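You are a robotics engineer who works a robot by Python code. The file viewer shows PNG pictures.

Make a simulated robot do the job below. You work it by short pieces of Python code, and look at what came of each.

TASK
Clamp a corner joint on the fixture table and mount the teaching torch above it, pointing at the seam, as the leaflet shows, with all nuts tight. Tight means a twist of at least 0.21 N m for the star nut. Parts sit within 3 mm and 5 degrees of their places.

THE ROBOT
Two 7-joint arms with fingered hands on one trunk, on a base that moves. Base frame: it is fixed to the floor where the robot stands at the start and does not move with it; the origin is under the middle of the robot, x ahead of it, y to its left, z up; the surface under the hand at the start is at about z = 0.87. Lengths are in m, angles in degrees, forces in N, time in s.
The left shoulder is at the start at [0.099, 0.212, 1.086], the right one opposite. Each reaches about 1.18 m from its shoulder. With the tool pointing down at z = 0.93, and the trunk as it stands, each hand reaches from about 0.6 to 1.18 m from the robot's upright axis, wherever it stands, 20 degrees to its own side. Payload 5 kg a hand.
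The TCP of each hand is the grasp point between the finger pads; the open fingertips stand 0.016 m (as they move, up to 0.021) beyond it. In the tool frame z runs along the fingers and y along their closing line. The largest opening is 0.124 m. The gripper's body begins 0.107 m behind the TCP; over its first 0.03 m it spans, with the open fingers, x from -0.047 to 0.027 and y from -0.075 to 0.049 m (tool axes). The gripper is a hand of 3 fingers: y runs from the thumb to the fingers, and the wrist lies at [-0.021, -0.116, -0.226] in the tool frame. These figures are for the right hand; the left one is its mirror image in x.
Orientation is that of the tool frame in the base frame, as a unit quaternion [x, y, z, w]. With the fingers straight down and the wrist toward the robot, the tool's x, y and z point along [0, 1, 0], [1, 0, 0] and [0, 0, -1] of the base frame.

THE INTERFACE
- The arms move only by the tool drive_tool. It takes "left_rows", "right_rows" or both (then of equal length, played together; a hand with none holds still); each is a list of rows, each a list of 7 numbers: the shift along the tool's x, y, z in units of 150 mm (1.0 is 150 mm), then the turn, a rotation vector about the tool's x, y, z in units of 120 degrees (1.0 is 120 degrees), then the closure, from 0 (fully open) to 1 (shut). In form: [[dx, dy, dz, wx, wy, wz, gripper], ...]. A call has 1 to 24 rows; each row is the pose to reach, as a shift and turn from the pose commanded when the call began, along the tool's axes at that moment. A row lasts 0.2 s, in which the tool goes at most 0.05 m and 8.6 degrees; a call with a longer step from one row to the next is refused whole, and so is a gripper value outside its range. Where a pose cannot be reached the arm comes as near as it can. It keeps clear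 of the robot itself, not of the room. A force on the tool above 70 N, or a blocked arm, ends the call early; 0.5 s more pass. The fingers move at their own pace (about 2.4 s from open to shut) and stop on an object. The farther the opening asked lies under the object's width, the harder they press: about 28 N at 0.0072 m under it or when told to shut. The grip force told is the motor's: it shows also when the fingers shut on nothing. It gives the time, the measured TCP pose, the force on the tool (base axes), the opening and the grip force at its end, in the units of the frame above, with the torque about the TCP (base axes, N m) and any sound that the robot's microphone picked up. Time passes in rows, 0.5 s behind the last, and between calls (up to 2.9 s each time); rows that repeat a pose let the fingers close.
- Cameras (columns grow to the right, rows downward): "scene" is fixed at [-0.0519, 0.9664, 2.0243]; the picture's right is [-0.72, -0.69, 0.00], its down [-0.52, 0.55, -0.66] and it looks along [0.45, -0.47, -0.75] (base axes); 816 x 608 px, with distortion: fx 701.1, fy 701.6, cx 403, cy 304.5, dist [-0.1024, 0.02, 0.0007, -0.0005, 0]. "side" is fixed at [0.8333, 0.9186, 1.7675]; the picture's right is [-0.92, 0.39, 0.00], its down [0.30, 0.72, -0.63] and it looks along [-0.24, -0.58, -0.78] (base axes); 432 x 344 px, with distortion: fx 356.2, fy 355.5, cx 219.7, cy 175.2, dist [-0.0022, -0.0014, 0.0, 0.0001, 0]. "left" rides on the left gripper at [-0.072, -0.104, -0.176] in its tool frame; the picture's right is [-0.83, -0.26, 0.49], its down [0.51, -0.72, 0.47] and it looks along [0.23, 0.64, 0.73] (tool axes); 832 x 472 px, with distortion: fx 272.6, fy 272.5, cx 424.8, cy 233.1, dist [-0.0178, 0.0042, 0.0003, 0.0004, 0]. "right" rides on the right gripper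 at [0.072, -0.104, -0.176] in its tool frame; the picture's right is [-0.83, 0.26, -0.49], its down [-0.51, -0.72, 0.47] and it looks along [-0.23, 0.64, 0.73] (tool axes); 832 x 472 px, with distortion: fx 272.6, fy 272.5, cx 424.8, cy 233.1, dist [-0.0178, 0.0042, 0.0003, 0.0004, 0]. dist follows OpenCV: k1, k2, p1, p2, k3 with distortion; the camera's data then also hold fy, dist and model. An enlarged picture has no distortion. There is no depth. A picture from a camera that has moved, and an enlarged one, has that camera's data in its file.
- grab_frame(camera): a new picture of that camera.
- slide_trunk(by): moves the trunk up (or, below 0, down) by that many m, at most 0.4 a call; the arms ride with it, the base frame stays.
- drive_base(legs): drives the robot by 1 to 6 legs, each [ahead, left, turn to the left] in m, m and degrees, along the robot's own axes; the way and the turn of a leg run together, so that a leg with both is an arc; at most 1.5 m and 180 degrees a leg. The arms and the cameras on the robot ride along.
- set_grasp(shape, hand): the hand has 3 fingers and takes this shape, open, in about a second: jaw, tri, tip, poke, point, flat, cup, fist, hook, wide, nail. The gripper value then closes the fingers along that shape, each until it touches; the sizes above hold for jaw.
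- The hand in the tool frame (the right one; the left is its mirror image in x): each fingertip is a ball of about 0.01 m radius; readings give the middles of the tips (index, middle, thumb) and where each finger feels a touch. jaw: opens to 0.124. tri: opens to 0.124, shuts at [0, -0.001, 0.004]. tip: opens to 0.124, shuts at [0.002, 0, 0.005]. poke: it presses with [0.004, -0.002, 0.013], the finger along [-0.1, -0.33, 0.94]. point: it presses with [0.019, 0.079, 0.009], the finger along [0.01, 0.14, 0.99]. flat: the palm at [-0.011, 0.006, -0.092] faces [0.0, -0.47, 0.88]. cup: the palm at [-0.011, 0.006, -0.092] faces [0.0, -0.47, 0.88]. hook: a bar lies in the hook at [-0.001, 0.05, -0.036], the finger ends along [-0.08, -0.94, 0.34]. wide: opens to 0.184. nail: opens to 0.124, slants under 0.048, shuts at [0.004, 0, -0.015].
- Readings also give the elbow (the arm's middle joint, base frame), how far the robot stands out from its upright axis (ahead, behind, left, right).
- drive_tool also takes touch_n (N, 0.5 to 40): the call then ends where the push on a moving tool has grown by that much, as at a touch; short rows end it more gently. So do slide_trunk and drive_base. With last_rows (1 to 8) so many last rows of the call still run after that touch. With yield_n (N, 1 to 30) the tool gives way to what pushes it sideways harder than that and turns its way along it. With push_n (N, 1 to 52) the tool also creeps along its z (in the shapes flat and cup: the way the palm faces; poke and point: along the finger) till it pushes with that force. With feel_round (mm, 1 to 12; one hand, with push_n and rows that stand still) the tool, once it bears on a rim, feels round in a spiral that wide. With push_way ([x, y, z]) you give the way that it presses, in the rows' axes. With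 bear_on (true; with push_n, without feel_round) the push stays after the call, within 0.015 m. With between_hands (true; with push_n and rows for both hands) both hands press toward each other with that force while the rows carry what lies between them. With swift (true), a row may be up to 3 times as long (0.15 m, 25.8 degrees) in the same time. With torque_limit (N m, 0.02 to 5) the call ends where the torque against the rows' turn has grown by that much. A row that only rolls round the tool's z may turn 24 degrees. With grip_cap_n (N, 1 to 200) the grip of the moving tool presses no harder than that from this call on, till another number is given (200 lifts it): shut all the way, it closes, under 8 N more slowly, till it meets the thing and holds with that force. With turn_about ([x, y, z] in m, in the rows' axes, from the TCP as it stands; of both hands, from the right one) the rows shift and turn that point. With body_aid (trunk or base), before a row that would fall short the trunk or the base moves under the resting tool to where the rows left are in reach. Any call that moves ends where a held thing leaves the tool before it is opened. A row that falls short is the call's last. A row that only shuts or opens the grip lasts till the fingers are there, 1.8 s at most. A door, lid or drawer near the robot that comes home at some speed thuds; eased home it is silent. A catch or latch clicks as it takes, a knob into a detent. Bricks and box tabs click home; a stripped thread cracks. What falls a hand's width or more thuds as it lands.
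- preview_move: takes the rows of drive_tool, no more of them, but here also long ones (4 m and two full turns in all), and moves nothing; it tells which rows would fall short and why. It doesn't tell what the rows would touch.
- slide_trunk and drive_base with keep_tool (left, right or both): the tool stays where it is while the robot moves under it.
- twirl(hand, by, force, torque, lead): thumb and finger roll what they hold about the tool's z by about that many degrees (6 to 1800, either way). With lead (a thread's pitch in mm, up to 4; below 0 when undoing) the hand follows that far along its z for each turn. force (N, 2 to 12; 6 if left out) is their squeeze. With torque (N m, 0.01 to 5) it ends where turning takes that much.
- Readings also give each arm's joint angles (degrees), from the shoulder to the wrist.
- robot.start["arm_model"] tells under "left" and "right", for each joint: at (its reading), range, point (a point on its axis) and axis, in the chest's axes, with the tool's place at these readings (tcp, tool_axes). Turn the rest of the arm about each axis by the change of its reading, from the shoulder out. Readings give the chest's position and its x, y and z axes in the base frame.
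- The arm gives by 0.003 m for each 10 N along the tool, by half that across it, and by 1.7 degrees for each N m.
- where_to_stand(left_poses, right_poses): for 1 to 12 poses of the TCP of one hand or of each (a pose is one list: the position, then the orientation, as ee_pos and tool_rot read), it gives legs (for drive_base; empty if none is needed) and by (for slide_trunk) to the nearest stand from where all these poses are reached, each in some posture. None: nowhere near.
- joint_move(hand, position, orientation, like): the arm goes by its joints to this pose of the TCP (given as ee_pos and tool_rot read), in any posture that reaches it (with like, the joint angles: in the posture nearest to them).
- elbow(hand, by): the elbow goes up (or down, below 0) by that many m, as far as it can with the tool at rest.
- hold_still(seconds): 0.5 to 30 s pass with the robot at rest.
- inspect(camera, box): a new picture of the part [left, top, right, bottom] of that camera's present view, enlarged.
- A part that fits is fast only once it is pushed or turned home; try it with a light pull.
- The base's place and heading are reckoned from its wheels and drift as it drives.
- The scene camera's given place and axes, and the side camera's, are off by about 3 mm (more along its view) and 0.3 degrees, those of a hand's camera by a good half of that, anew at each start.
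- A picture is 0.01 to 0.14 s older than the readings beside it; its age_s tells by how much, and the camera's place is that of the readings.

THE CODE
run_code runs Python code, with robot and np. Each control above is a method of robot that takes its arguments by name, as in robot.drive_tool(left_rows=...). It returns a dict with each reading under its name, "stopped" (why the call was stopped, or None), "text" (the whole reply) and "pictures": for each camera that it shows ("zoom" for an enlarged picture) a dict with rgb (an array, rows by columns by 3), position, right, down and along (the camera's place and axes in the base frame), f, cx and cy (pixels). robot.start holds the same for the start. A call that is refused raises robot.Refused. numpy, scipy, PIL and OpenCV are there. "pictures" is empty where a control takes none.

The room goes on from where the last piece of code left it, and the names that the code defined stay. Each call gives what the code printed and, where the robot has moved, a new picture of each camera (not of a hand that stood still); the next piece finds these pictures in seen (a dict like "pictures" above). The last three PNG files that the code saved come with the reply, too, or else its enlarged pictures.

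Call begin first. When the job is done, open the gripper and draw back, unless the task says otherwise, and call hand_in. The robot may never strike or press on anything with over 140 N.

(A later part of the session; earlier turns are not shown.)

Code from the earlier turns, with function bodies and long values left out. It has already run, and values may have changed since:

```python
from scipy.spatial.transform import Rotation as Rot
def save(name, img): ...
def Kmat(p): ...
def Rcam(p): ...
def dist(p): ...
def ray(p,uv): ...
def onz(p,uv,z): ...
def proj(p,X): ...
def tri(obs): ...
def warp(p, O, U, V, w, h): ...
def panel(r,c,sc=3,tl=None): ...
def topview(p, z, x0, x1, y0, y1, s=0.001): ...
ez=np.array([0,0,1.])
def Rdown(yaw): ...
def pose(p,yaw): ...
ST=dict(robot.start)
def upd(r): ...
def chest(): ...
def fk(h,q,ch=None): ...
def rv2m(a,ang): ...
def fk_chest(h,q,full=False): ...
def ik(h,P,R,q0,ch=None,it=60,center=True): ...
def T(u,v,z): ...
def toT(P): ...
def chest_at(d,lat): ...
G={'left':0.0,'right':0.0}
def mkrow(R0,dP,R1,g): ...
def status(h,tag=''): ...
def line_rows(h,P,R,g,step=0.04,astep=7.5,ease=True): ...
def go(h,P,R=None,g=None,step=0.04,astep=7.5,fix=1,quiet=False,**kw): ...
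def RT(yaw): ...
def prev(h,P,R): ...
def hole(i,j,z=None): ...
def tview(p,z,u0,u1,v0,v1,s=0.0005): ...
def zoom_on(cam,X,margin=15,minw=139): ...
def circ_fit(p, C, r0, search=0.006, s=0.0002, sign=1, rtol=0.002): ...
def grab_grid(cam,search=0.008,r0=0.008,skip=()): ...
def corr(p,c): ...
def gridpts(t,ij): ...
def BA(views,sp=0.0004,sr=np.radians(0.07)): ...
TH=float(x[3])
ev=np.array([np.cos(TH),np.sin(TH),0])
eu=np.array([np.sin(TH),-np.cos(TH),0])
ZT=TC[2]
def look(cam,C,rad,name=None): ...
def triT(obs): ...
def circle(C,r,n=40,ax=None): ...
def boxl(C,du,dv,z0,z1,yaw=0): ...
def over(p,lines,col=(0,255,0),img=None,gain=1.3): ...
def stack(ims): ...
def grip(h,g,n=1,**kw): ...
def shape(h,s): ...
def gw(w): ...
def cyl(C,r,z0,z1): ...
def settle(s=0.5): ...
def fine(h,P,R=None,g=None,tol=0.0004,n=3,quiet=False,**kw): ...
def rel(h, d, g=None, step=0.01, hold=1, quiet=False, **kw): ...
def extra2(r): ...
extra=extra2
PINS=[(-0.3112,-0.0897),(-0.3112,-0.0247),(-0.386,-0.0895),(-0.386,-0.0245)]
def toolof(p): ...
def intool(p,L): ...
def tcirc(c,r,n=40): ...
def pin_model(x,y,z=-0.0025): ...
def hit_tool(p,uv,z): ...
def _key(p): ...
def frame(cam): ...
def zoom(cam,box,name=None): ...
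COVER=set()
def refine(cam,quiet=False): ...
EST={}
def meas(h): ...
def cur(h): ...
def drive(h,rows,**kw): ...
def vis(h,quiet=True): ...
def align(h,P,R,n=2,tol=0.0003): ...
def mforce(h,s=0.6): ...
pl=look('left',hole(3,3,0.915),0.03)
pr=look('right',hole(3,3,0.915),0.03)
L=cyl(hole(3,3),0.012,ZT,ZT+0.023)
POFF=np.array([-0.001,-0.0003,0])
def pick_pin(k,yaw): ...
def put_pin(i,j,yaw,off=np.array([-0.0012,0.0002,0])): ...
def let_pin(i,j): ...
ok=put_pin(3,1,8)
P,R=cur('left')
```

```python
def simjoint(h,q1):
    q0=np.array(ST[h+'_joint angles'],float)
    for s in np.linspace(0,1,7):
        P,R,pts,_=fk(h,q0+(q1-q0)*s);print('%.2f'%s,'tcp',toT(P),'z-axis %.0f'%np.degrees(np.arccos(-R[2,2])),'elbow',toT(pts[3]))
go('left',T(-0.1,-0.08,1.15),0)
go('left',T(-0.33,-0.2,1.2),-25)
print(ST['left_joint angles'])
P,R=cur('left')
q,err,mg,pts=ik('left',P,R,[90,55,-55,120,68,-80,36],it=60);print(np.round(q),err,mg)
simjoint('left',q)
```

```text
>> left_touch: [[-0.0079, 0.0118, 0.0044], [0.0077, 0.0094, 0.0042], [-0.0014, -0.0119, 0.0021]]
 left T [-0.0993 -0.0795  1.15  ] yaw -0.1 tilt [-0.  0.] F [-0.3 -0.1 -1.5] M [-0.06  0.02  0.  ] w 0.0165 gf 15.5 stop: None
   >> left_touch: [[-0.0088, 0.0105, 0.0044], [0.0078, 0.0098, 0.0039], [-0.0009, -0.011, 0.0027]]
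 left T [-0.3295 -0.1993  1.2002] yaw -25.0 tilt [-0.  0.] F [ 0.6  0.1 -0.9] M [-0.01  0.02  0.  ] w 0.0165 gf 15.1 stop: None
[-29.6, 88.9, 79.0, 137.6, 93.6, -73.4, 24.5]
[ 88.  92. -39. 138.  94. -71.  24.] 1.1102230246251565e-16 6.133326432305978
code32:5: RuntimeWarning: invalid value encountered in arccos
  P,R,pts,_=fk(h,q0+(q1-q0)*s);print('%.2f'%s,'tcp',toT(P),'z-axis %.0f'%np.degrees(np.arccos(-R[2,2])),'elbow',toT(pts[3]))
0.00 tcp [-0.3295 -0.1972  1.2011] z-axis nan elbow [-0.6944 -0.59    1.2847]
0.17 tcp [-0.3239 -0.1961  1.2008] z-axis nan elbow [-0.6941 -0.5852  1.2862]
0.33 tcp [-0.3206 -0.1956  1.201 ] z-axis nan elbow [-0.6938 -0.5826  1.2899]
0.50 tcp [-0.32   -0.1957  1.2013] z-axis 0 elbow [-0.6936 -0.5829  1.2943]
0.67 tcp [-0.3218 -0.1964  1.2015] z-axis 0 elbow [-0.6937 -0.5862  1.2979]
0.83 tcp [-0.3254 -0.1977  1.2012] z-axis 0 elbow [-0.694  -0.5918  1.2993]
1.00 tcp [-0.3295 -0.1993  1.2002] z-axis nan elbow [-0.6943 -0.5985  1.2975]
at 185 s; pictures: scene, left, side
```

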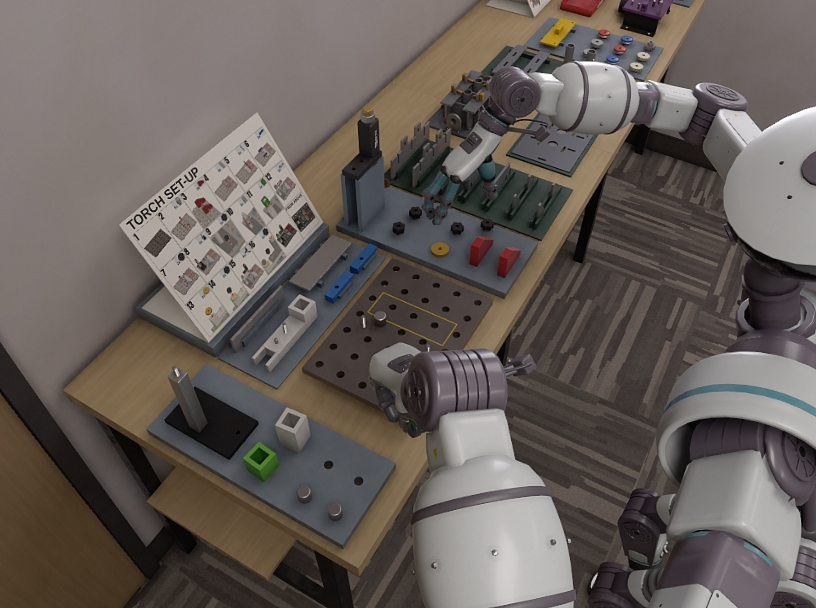

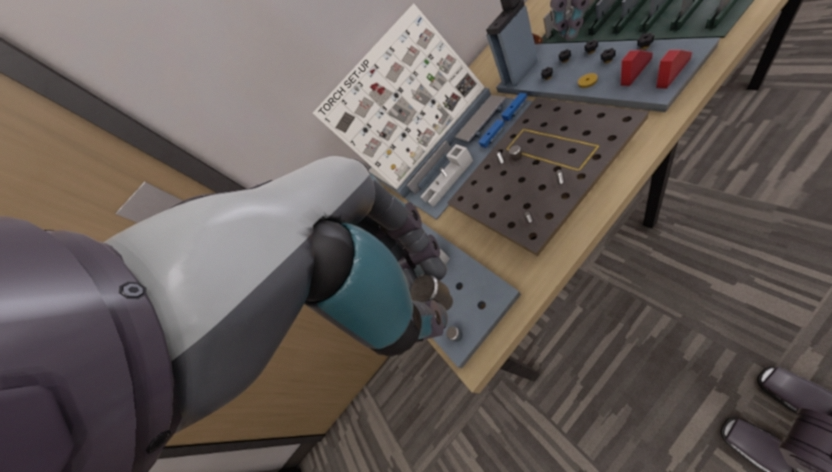

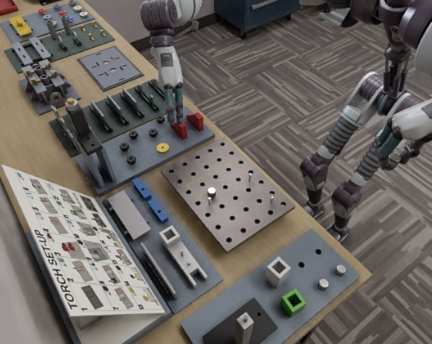

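```python
def jmove(h,P,R,like):
    r=upd(robot.joint_move(hand=h,position=[float(a) for a in P],orientation=[float(a) for a in Rot.from_matrix(R).as_quat()],like=[float(a) for a in like]));EST.pop(h,None);extra(r);status(h);print(ST[h+'_joint angles']);return r
jmove('left',P,R,q)
class Short(Exception):pass
def go(h,P,R=None,g=None,step=0.04,astep=7.5,quiet=False,**kw):
    if R is None:R=cur(h)[1]
    if np.isscalar(R):R=RT(R)
    if g is None:g=G[h]
    while True:
        rows=line_rows(h,P,R,g,step,astep)
        more=len(rows)>23
        r=drive(h,rows[:24] if more else rows+rows[-1:],**kw)
        if 'out of reach' in r['text'] or (r['stopped'] and 'touch_n' not in kw):
            extra(r);status(h,'STOP');print(ST[h+'_joint angles']);raise Short()
        if r['stopped']:
            status(h,'TOUCH');return r
        if not more:break
    if not quiet:extra(r);status(h)
    return r
def extra(r):
    known=('clock','left_ee','right_ee','left_tool','right_tool','left_wrist','right_wrist','left_ft','right_ft','left_grip_w','right_grip_w','left_grasp','right_grasp','left_shape','right_shape','left_fingertips','right_fingertips','left_joint','right_joint','left_elbow','right_elbow','trunk travel','robot x','stands out','chest ','left joints allow','right joints allow','left_touch','right_touch','left_mean','right_mean','stopped in')
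    s=[l for l in r['text'].split('\n') if not l.startswith(known)]
    if s:print('   >>',' | '.join(s))
extra2=extra
def status(h,tag=''):
    P,R=cur(h)
    yaw=np.degrees(np.arctan2(R[1,1],R[0,1]))-np.degrees(TH)
    tilt=np.array([R[:,2]@eu,R[:,2]@ev])
    F=np.array(ST[h+'_wrist_force']);M=np.array(ST[h+'_ft_torque'])
    print(tag,h,'T',np.round(toT(P),4),'yaw %.1f'%yaw,'tilt',np.round(np.degrees(tilt),1),'F',np.round([F@eu,F@ev,F[2]],1),'M',np.round([M@eu,M@ev,M[2]],2),'w %.4f'%ST[h+'_grip_width'],'gf %.1f'%ST[h+'_grasp_force'],('STOP: '+ST['stopped'][:95]) if ST.get('stopped') else '')
go('left',T(-0.1,-0.06,1.08),0);print(ST['left_joint angles'])
p=look('left',cur('left')[0]-ez*0.01,0.03)
save('a.png',over(p,intool(p,pin_model(-0.0012,0.0002,-0.0045))))
```

```text
>> left_touch: [[-0.0092, 0.0106, 0.004], [0.0065, 0.0105, 0.0052], [-0.0008, -0.0114, 0.0033]]
 left T [-0.3292 -0.1992  1.2042] yaw -25.1 tilt [-0.   0.4] F [-0.4  0.8  0.2] M [-0.07  0.05  0.  ] w 0.0150 gf 14.6 stop: None
[-62.9, 88.6, 109.3, 137.8, 92.6, -71.4, 24.3]
 left T [-0.1005 -0.0606  1.0776] yaw 0.1 tilt [ 0.1 -0. ] F [-0.1  0.6 -1.2] M [ 0.01  0.01 -0.03] w 0.0161 gf 15.6 
[-50.4, 132.6, 72.2, 129.8, 58.1, -75.2, 89.2]
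at 196 s; pictures: scene, left, side, a.png
```

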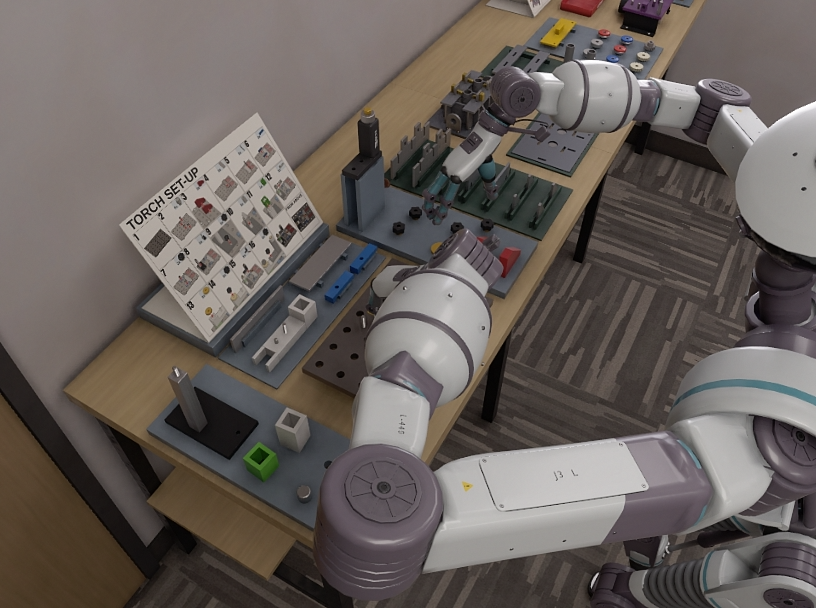

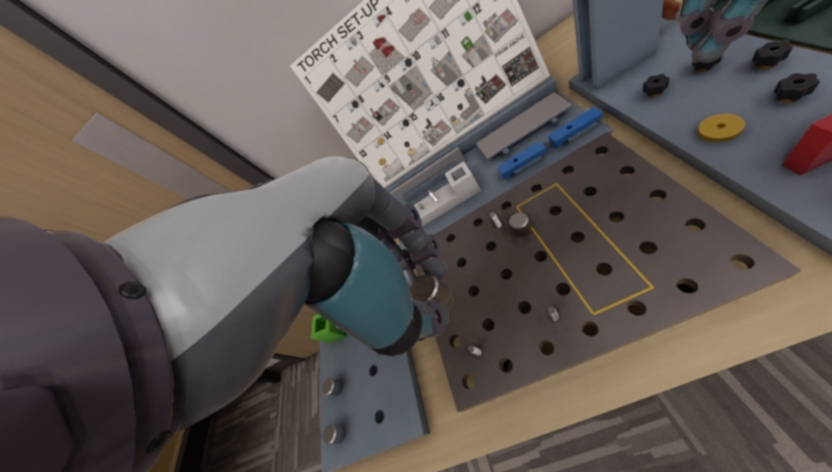

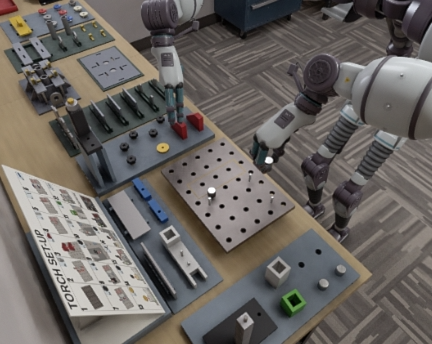

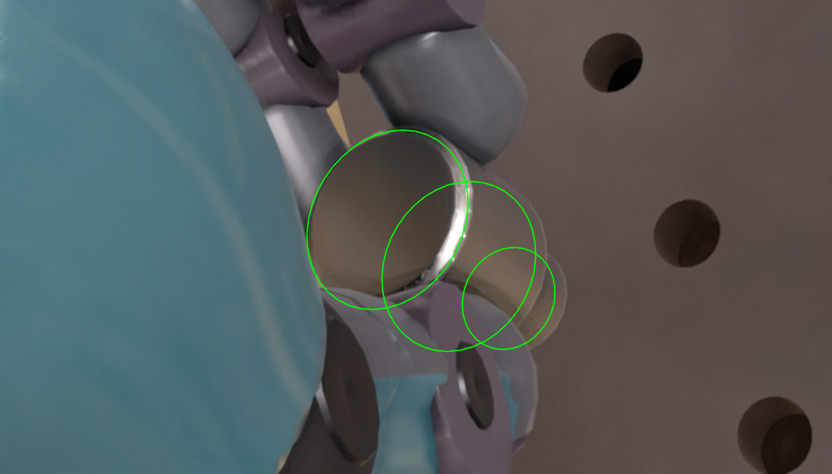

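```python
go('left',T(-0.3,-0.17,1.2),-20);print(ST['left_joint angles'])
P,R=T(-0.2,-0.08,1.2),RT(-15)
q,err,mg,pts=ik('left',P,R,[90,55,-55,120,68,-80,36],it=60);print(np.round(q),err,mg)
simjoint('left',q)
```

```text
left T [-0.2998 -0.1696  1.199 ] yaw -19.9 tilt [-0.1 -0. ] F [-0.   0.4 -1.7] M [-0.03  0.02  0.03] w 0.0161 gf 15.5 
[-34.5, 95.6, 77.7, 137.1, 86.2, -71.2, 36.0]
[110.  63. -67. 129.  74. -83.  50.] 4.577566798522237e-16 14.690988405025422
0.00 tcp [-0.2996 -0.169   1.1977] z-axis nan elbow [-0.6877 -0.5492  1.3253]
0.17 tcp [-0.3494 -0.1676  1.1938] z-axis 2 elbow [-0.6934 -0.5872  1.3016]
0.33 tcp [-0.3663 -0.1612  1.1809] z-axis 6 elbow [-0.6932 -0.5948  1.2575]
0.50 tcp [-0.346  -0.1437  1.1689] z-axis 11 elbow [-0.686  -0.5651  1.2157]
0.67 tcp [-0.2973 -0.1194  1.168 ] z-axis 12 elbow [-0.6718 -0.5053  1.1992]
0.83 tcp [-0.2402 -0.0973  1.1798] z-axis 9 elbow [-0.6515 -0.4344  1.2237]
1.00 tcp [-0.2  -0.08  1.2 ] z-axis nan elbow [-0.6272 -0.3776  1.2919]
at 198 s; pictures: scene, left, side
```

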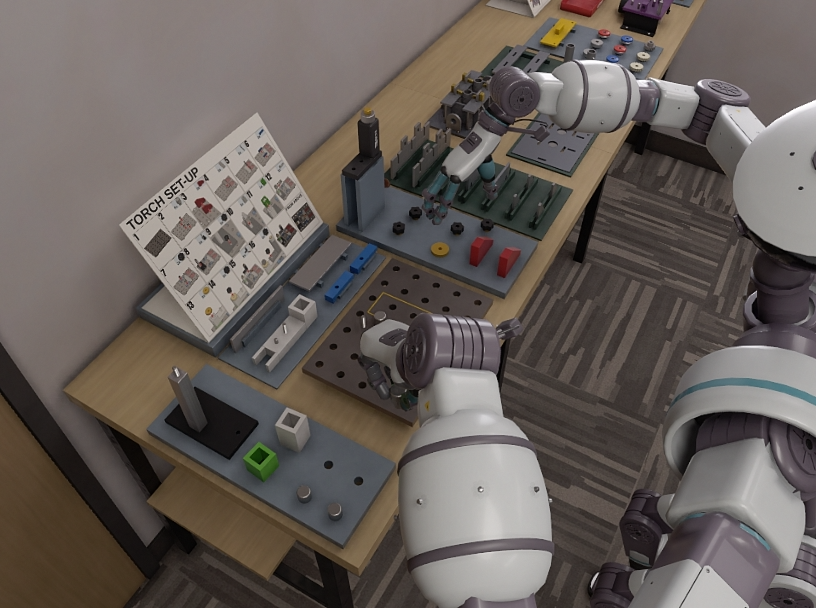

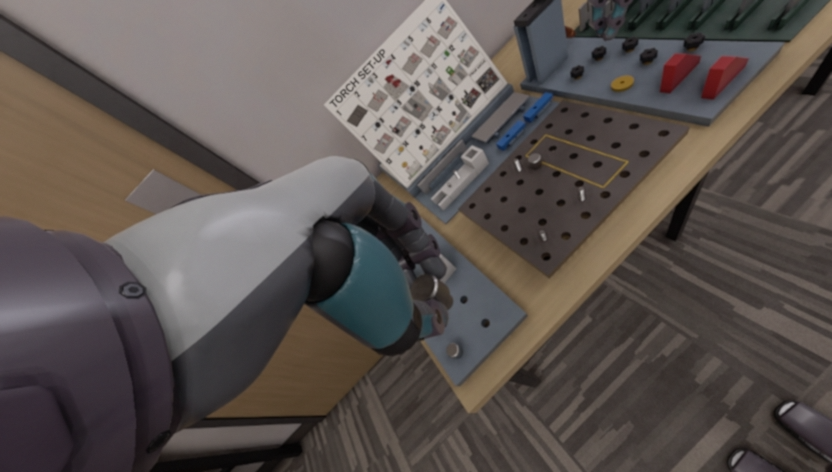

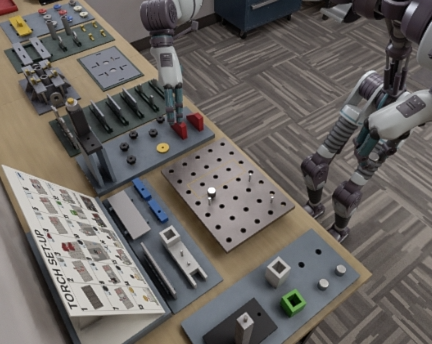

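```python
jmove('left',P,R,q)
```

```text
Traceback (most recent call last):
  File "code35", line 2, in <module>
    jmove('left',P,R,q)
    ~~~~~^^^^^^^^^^^^^^
  File "code33", line 3, in jmove
    r=upd(robot.joint_move(hand=h,position=[float(a) for a in P],orientation=[float(a) for a in Rot.from_matrix(R).as_quat()],like=[float(a) for a in like]));EST.pop(h,None);extra(r);status(h);print(ST[h+'_joint angles']);return r
          ~~~~~~~~~~~~~~~~^^^^^^^^^^^^^^^^^^^^^^^^^^^^^^^^^^^^^^^^^^^^^^^^^^^^^^^^^^^^^^^^^^^^^^^^^^^^^^^^^^^^^^^^^^^^^^^^^^^^^^^^^^^^^^^^^^^^^^^^^^^^^^^^^^
Refused: it found no way there; nothing moved
at 198 s; pictures: scene, side
```

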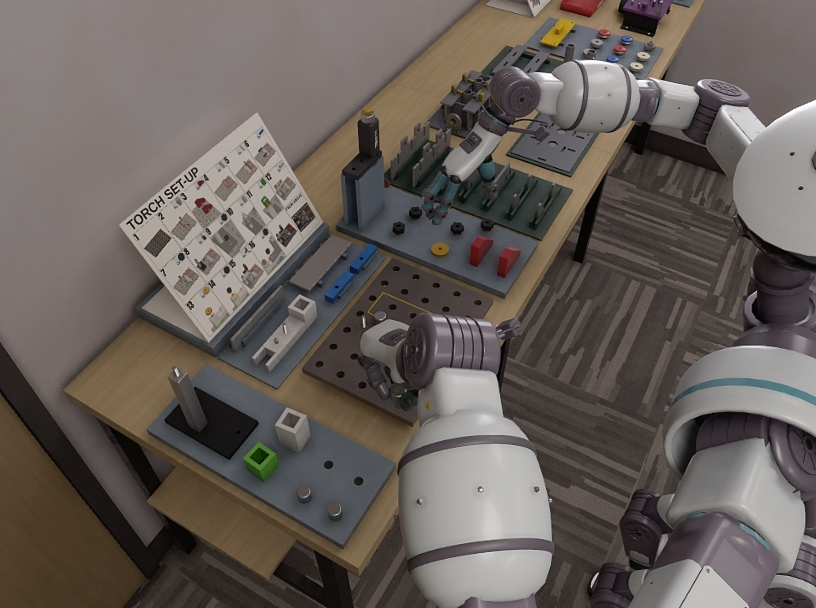

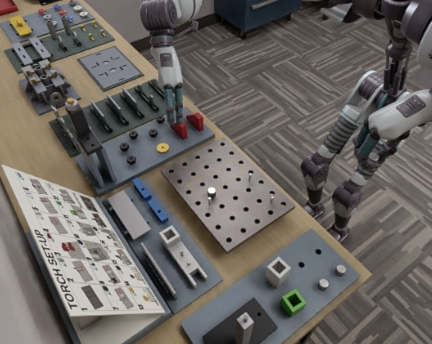

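```python
go('left',T(-0.33,-0.2,1.15),-25);print(ST['left_joint angles'],toT(ST['left_elbow']))
r=upd(robot.elbow(hand='left',by=-0.12));extra(r);print(ST['left_joint angles'],toT(ST['left_elbow']))
go('left',T(-0.25,-0.12,1.1),-15);print(ST['left_joint angles'],toT(ST['left_elbow']))
go('left',T(-0.1,-0.06,1.06),0);print(ST['left_joint angles'],toT(ST['left_elbow']))
```

```text
left T [-0.33   -0.2     1.1497] yaw -25.0 tilt [-0. -0.] F [ 0.   0.  -1.1] M [-0.01 -0.01  0.02] w 0.0161 gf 14.3 
[-36.1, 86.7, 73.9, 139.7, 86.1, -67.1, 24.4] [-0.6953 -0.6093  1.2818]
[30.9, 73.3, 15.3, 139.7, 82.2, -84.0, 22.6] [-0.6765 -0.5714  1.1651]
 left T [-0.2499 -0.1197  1.1   ] yaw -15.1 tilt [ 0.1 -0.2] F [-0.6  0.7 -0.8] M [-0.01  0.   -0.07] w 0.0160 gf 15.1 
[60.3, 59.3, -22.5, 136.4, 60.7, -92.6, 38.7] [-0.6197 -0.4384  1.1077]
 left T [-0.1006 -0.0606  1.0598] yaw -0.1 tilt [-0.1 -0.2] F [-0.3  1.  -1.3] M [-0.01 -0.01  0.01] w 0.0160 gf 14.9 
[76.8, 39.0, -49.1, 129.6, 40.1, -106.0, 62.5] [-0.4971 -0.2941  1.0791]
at 206 s; pictures: scene, left, side
```

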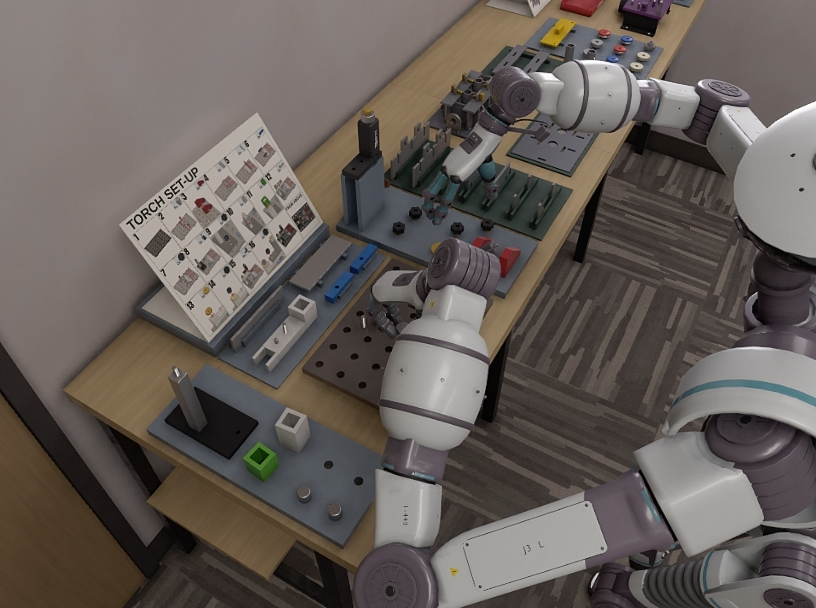

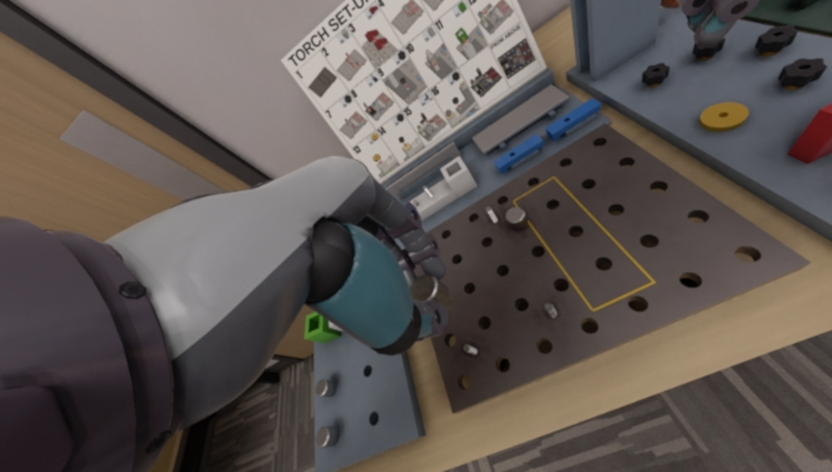

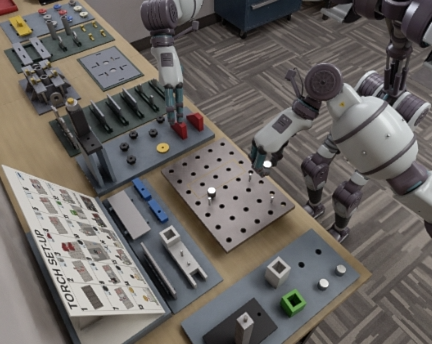

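```python
r=upd(robot.elbow(hand='left',by=0.12));extra(r);print(ST['left_joint angles'],toT(ST['left_elbow']))
def rel(h,d,g=None,step=0.01,hold=1,quiet=False,**kw):
    if g is None:g=G[h]
    P0,R0=cur(h);dP=eu*d[0]+ev*d[1]+ez*d[2]
    n=int(min(24-hold,max(1,np.ceil(np.linalg.norm(dP)/step))))
    rows=[mkrow(R0,dP*k/n,R0,g) for k in range(1,n+1)]
    r=drive(h,rows+rows[-1:]*hold,**kw)
    if 'out of reach' in r['text']:
        extra(r);status(h,'STOP');print(ST[h+'_joint angles']);raise Short()
    if not quiet:extra(r);status(h)
    return r
ok=put_pin(3,1,8);print(ok,ST['left_joint angles'])
if ok:save('a.png',let_pin(3,1))
```

```text
[96.3, 47.2, -71.6, 129.8, 48.9, -93.7, 75.3] [-0.5449 -0.2841  1.1988]
aligned left T [-0.0013 -0.05    0.9462] yaw 8.0 tilt [ 0.1 -0.1] F [-0.5 -0.3 -1.2] M [-0.01  0.01 -0.01] w 0.0158 gf 15.1 
 left T [-0.0018 -0.0509  0.9249] yaw 8.0 tilt [ 0.1 -0.1] F [-0.7 -0.   0.7] M [ 0.01 -0.03  0.  ] w 0.0166 gf 14.6 STOP: stopped in row 13 (left hand): the force on the tool changed by as much as was asked; the comma
 left T [-0.0016 -0.05    0.9256] yaw 8.0 tilt [ 0.  -0.1] F [-0.7 -0.   0.7] M [ 0.01 -0.03  0.  ] w 0.0166 gf 14.6 STOP: stopped in row 13 (left hand): the force on the tool changed by as much as was asked; the comma
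True [88.4, 32.8, -81.7, 120.5, 32.7, -96.5, 89.3]
at 217 s; pictures: scene, left, side, a.png
```

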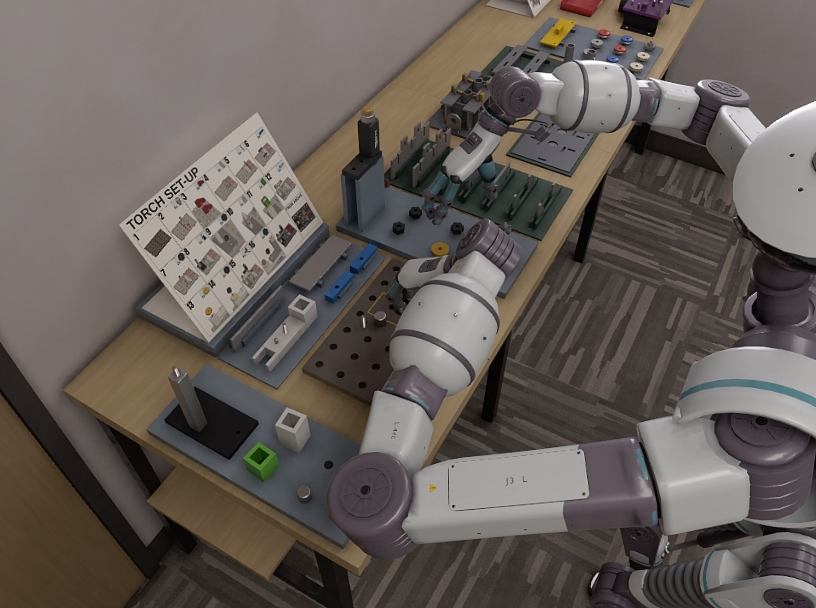

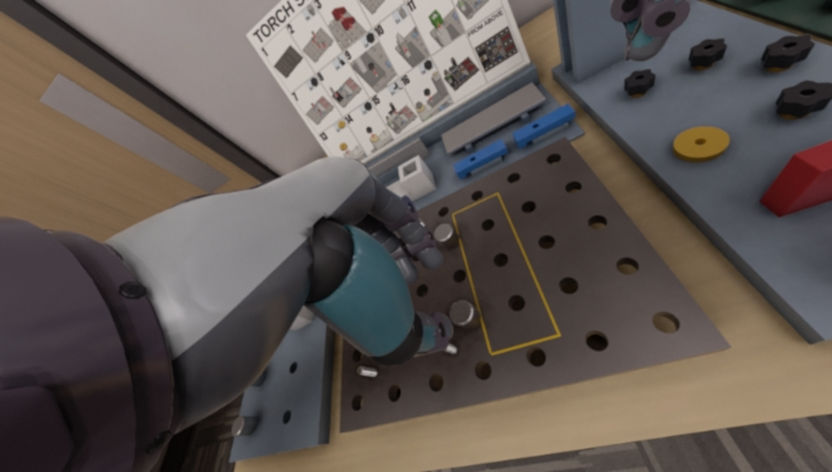

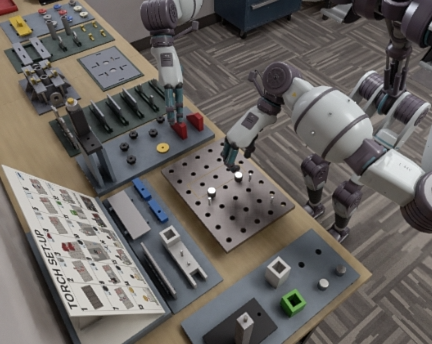

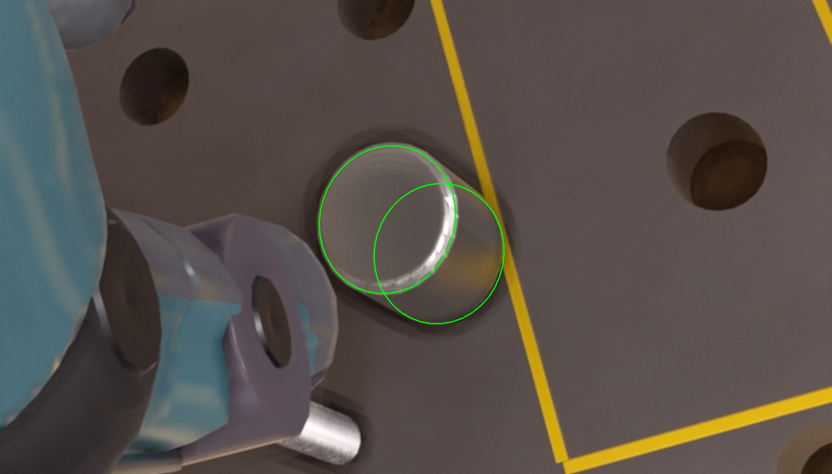

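```python
go('right',T(0.33,-0.02,1.07),45)
im1=pick_pin(2,-45);print(ST['left_joint angles'],toT(ST['left_elbow']))
ok=put_pin(4,4,-10);print(ok,ST['left_joint angles'],toT(ST['left_elbow']))
assert ok
im2=let_pin(4,4)
im3=pick_pin(3,-80)
ok=put_pin(4,0,-20);print(ok,ST['left_joint angles'],toT(ST['left_elbow']))
assert ok
im4=let_pin(4,0)
save('a.png',stack([im2,im4]))
```

```text
right T [ 0.3295 -0.0195  1.0697] yaw 45.0 tilt [-0.1  0. ] F [ 0.2  0.5 -0.5] M [ 0.02 -0.06 -0.01] w 0.1238 gf 0.1 
 left T [-0.3865 -0.0885  0.8886] yaw -45.0 tilt [-0.  0.] F [-0.9  0.6  0.7] M [-0.01  0.01  0.02] w 0.0417 gf 0.1 
 left T [-0.3865 -0.0885  0.8886] yaw -45.0 tilt [-0.  0.] F [0.8 0.  0.2] M [0.01 0.02 0.01] w 0.0146 gf 12.1 
 left T [-0.3867 -0.0886  0.9984] yaw -45.1 tilt [0.  0.1] F [-0.6  0.  -1.2] M [-0.01  0.02  0.01] w 0.0146 gf 15.1 
[86.9, 84.8, -71.3, 117.1, 94.9, -48.9, -17.1] [-0.6885 -0.5462  1.265 ]
aligned left T [0.049  0.0998 0.946 ] yaw -9.9 tilt [ 0.  -0.4] F [-0.2  0.1 -1. ] M [ 0.02 -0.04 -0.02] w 0.0153 gf 14.8 
 left T [0.049  0.0995 0.9395] yaw -9.9 tilt [ 0.1 -0.4] F [-0.2  0.   0.6] M [ 0.01 -0.01  0.01] w 0.0154 gf 15.6 STOP: stopped in row 6 (left hand): the force on the tool changed by as much as was asked; the comman
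 left T [0.0496 0.1    0.9397] yaw -9.8 tilt [ 0.2 -0.3] F [-0.2  0.   0.6] M [ 0.01 -0.01  0.01] w 0.0154 gf 15.6 STOP: stopped in row 6 (left hand): the force on the tool changed by as much as was asked; the comman
   >> the left tool went since the first touch: [0.0008, 0.0012, -0.0147]
 left T [0.0485 0.1009 0.9248] yaw -9.8 tilt [-0.4  0.1] F [ 0.6 -0.7  1.6] M [ 0.05 -0.02  0.  ] w 0.0147 gf 14.8 STOP: stopped in row 3 (left hand): it sank and bears again, or is held from two sides; the commanded
True [92.0, 25.7, -79.7, 96.3, 39.3, -74.7, 62.3] [-0.3913 -0.2023  1.1377]
 left T [-0.3859 -0.0234  0.8884] yaw -80.0 tilt [ 0. -0.] F [-0.4 -0.2 -0.5] M [-0.01  0.05  0.01] w 0.0409 gf 0.0 
 left T [-0.3859 -0.0234  0.8884] yaw -80.0 tilt [ 0. -0.] F [1.2 0.8 0.6] M [ 0.01  0.02 -0.03] w 0.0162 gf 11.0 
 left T [-0.3863 -0.0232  0.9983] yaw -79.9 tilt [ 0. -0.] F [-0.1  0.1 -1.1] M [-0.03 -0.   -0.03] w 0.0156 gf 14.8 
aligned left T [ 0.0487 -0.1003  0.9462] yaw -19.8 tilt [ 0.1 -0.1] F [-0.5  0.2 -1.2] M [0.   0.06 0.03] w 0.0157 gf 15.0 
 left T [ 0.0479 -0.0994  0.9372] yaw -19.8 tilt [ 0.3 -0.1] F [ 0.8  0.  -1.1] M [0.03 0.01 0.  ] w 0.0157 gf 15.2 STOP: stopped in row 7 (left hand): the force on the tool changed by as much as was asked; the comman
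 left T [ 0.0492 -0.0998  0.9384] yaw -19.8 tilt [ 0.1 -0.1] F [ 0.8  0.  -1.1] M [0.03 0.01 0.  ] w 0.0157 gf 15.2 STOP: stopped in row 7 (left hand): the force on the tool changed by as much as was asked; the comman
   >> the left tool went since the first touch: [-0.0003, -0.001, -0.0001]
 left T [ 0.0505 -0.1003  0.9242] yaw -19.8 tilt [0.2 0.1] F [-0.9  1.   5.2] M [ 0.04 -0.07 -0.01] w 0.0139 gf 15.0 
True [84.1, 33.2, -79.0, 125.1, 33.4, -84.4, 67.2] [-0.4495 -0.2505  1.0918]
at 285 s; pictures: scene, right, left, side, a.png
```

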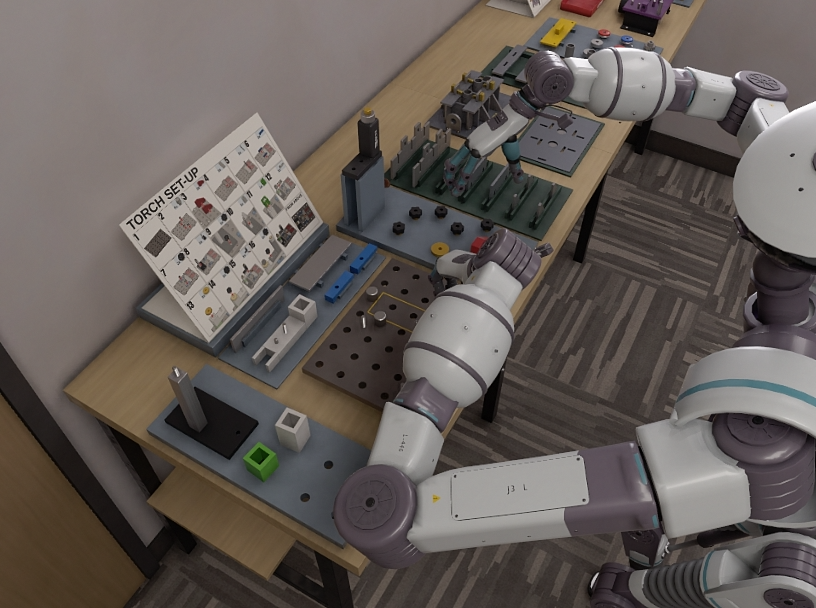

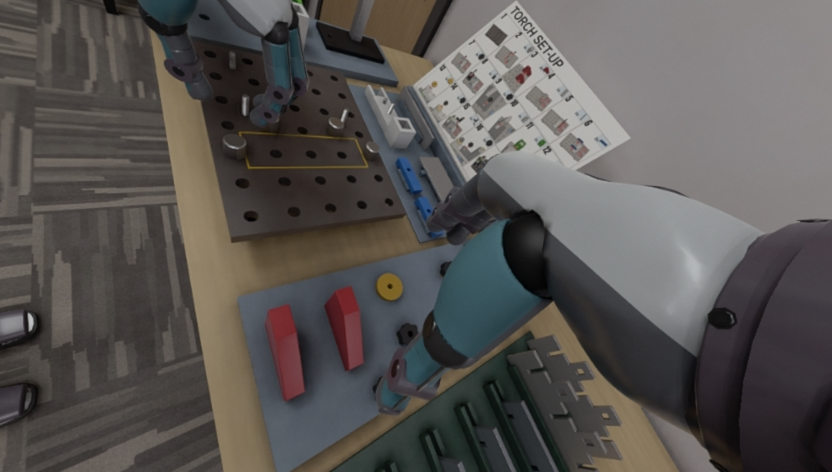

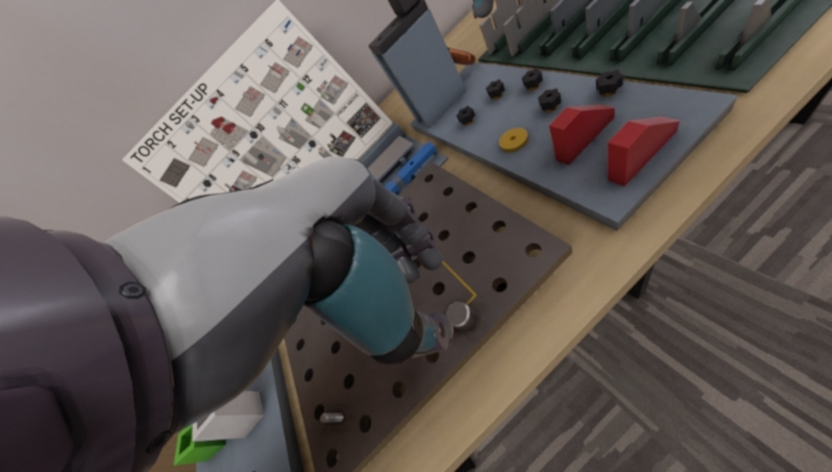

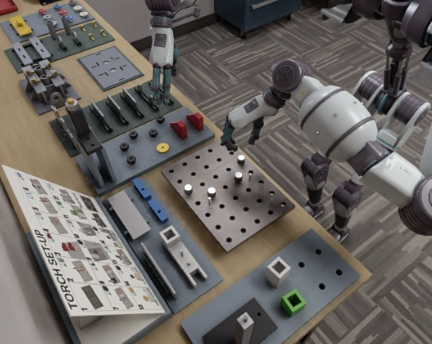

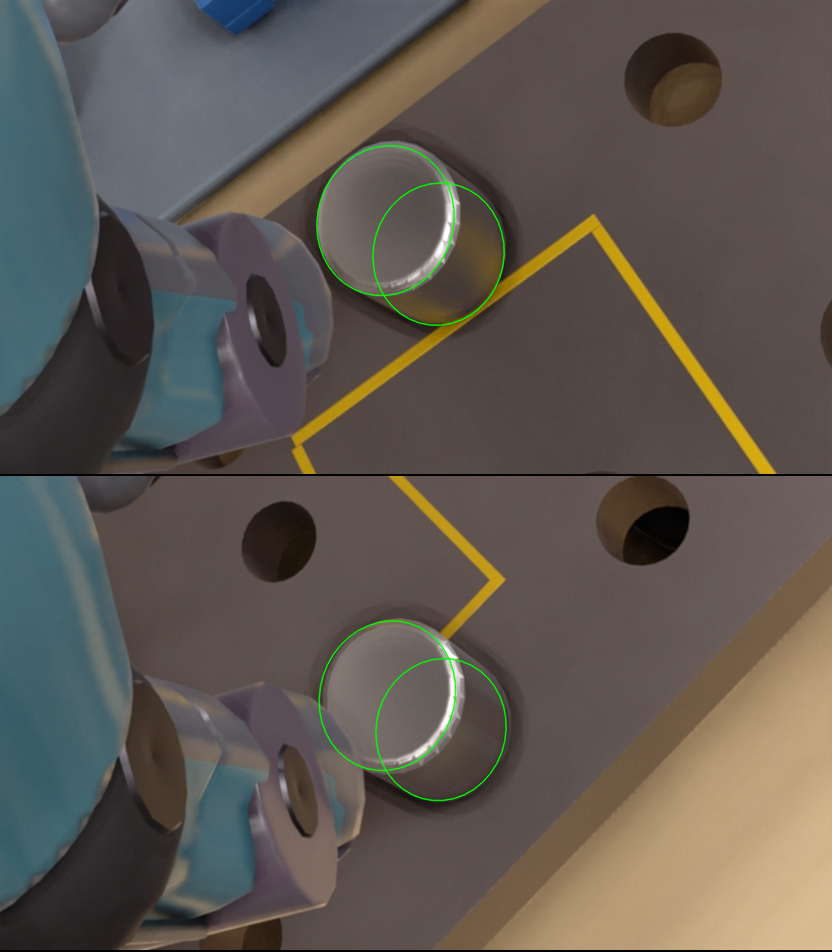

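```python
vis('left');vis('right')
C=T(0.31,-0.05,0.89)
pl=look('left',C,0.07,'a.png');pr=look('right',C,0.075,'b.png')
```

```text
at 285 s; pictures: a.png, b.png
```

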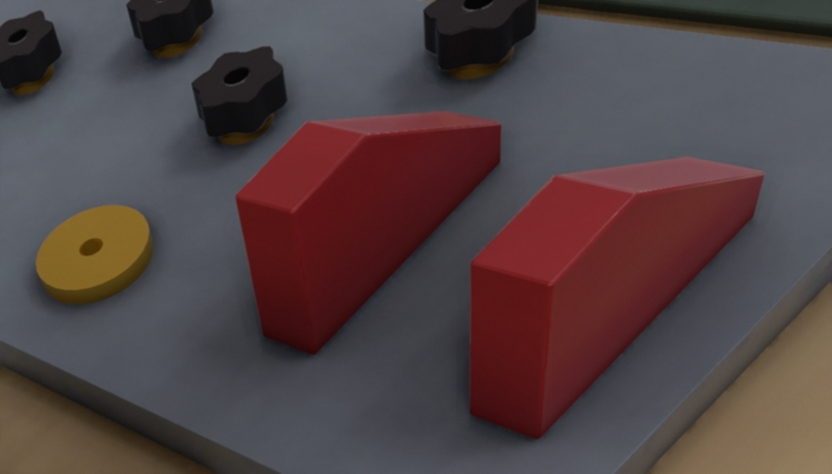

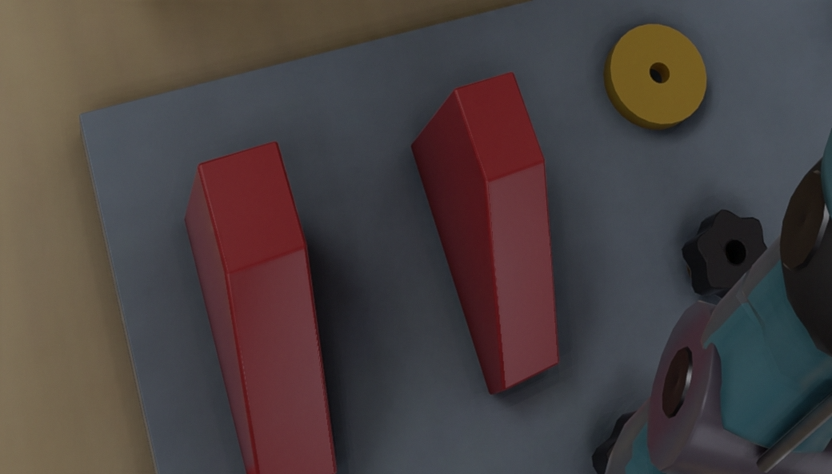

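```python
for n,a,b in[('far top L far',(237,198),(513,72)),('far top L near',(293,212),(455,89)),('far knee far',(308,122),(544,162)),('far knee near',(364,135),(486,181)),('far end near',(501,124),(504,390)),('far end far',(445,112),(557,363)),('far bottom L near',(315,353),(411,147)),
 ('near top L far',(472,265),(276,142)),('near top L near',(552,286),(198,165)),('near knee far',(554,177),(306,247)),('near knee near',(635,194),(227,273)),('near bottom',(540,438),(185,218)),('washer',(91,246),(659,73))]:
    print(n,*triT([(pl,a),(pr,b)]))
```

```text
far top L far [ 0.2763 -0.0202  0.93  ] [0.7 0.7]
far top L near [ 0.2763 -0.0393  0.9307] [0.4 0.4]
far knee far [ 0.3067 -0.0204  0.9305] [0.4 0.4]
far knee near [ 0.3061 -0.039   0.9308] [0.1 0.1]
far end near [ 0.3634 -0.039   0.884 ] [0.2 0.2]
far end far [ 0.3633 -0.0208  0.8846] [0.4 0.4]
far bottom L near [ 0.277  -0.0394  0.8696] [0.1 0.1]
near top L far [ 0.2762 -0.0904  0.9299] [0.3 0.3]
near top L near [ 0.2763 -0.1097  0.9304] [0.2 0.2]
near knee far [ 0.3064 -0.0901  0.9301] [0.2 0.2]
near knee near [ 0.3059 -0.1091  0.9309] [0. 0.]
near bottom [ 0.2766 -0.1097  0.87  ] [0.3 0.3]
washer [0.2808 0.0584 0.8772] [0.2 0.2]
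at 285 s; pictures: none, as the robot has not moved
```

```python
go('left',T(-0.06,-0.06,1.03),-35)
shape('right','tri')
def red_model():
    # in block frame: origin at front peg on underside; (u,v,z)
    prof=np.array([(-0.0235,0),(0.0635,0),(0.0635,0.0145),(0.0063,0.060),(-0.0235,0.060),(-0.0235,0)])
    L=[np.c_[prof[:,0],np.full(6,s),prof[:,1]] for s in(-0.01,0.01)]
    L+=[np.array([[a,-0.01,b],[a,0.01,b]]) for a,b in prof[:5]]
    return L
def pegs_model(ps,r=0.0075,l=0.015):return [tcirc((u,v,-l),r) for u,v in ps]
def place(L,O,yaw=0):
    a=np.radians(yaw);B=np.c_[eu*np.cos(a)+ev*np.sin(a),-eu*np.sin(a)+ev*np.cos(a),ez]
    return [np.array(O)+np.array(l)@B.T for l in L]
go('right',T(0.308,-0.1,1.0),0,g=gw(0.04))
vis('right',False);print(ST['right_joint angles'])
align('right',T(0.308,-0.0995,0.97),0)
pr=look('right',T(0.31,-0.1,0.9),0.06);vis('left');pl=look('left',T(0.31,-0.1,0.91),0.06)
L=place(red_model(),T(0.3,-0.1,0.87))
save('a.png',stack([over(pr,L),over(pl,L)]))
```

```text
left T [-0.0602 -0.06    1.0302] yaw -35.0 tilt [-0. -0.] F [-0.   0.4  0.2] M [-0.02  0.    0.  ] w 0.0351 gf 0.0 
 right T [ 0.3086 -0.0997  0.9998] yaw 0.1 tilt [-0.  -0.1] F [0.6 0.4 0.1] M [-0.02 -0.    0.02] w 0.0425 gf 0.9 
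refine right 20 rms 0.37 tcp vis [ 0.3093 -0.0996  1.0007] cam-read [ 0.3087 -0.0987  1.0002] read [ 0.3086 -0.0997  0.9998]
[79.6, 77.2, -63.3, 133.2, 50.0, -69.9, 59.5]
aligned right T [ 0.3075 -0.1002  0.9693] yaw -0.3 tilt [-0.1 -0.2] F [1.  0.8 0.6] M [-0.06 -0.02 -0.01] w 0.0402 gf 0.0
at 291 s; pictures: scene, right, left, side, a.png
```

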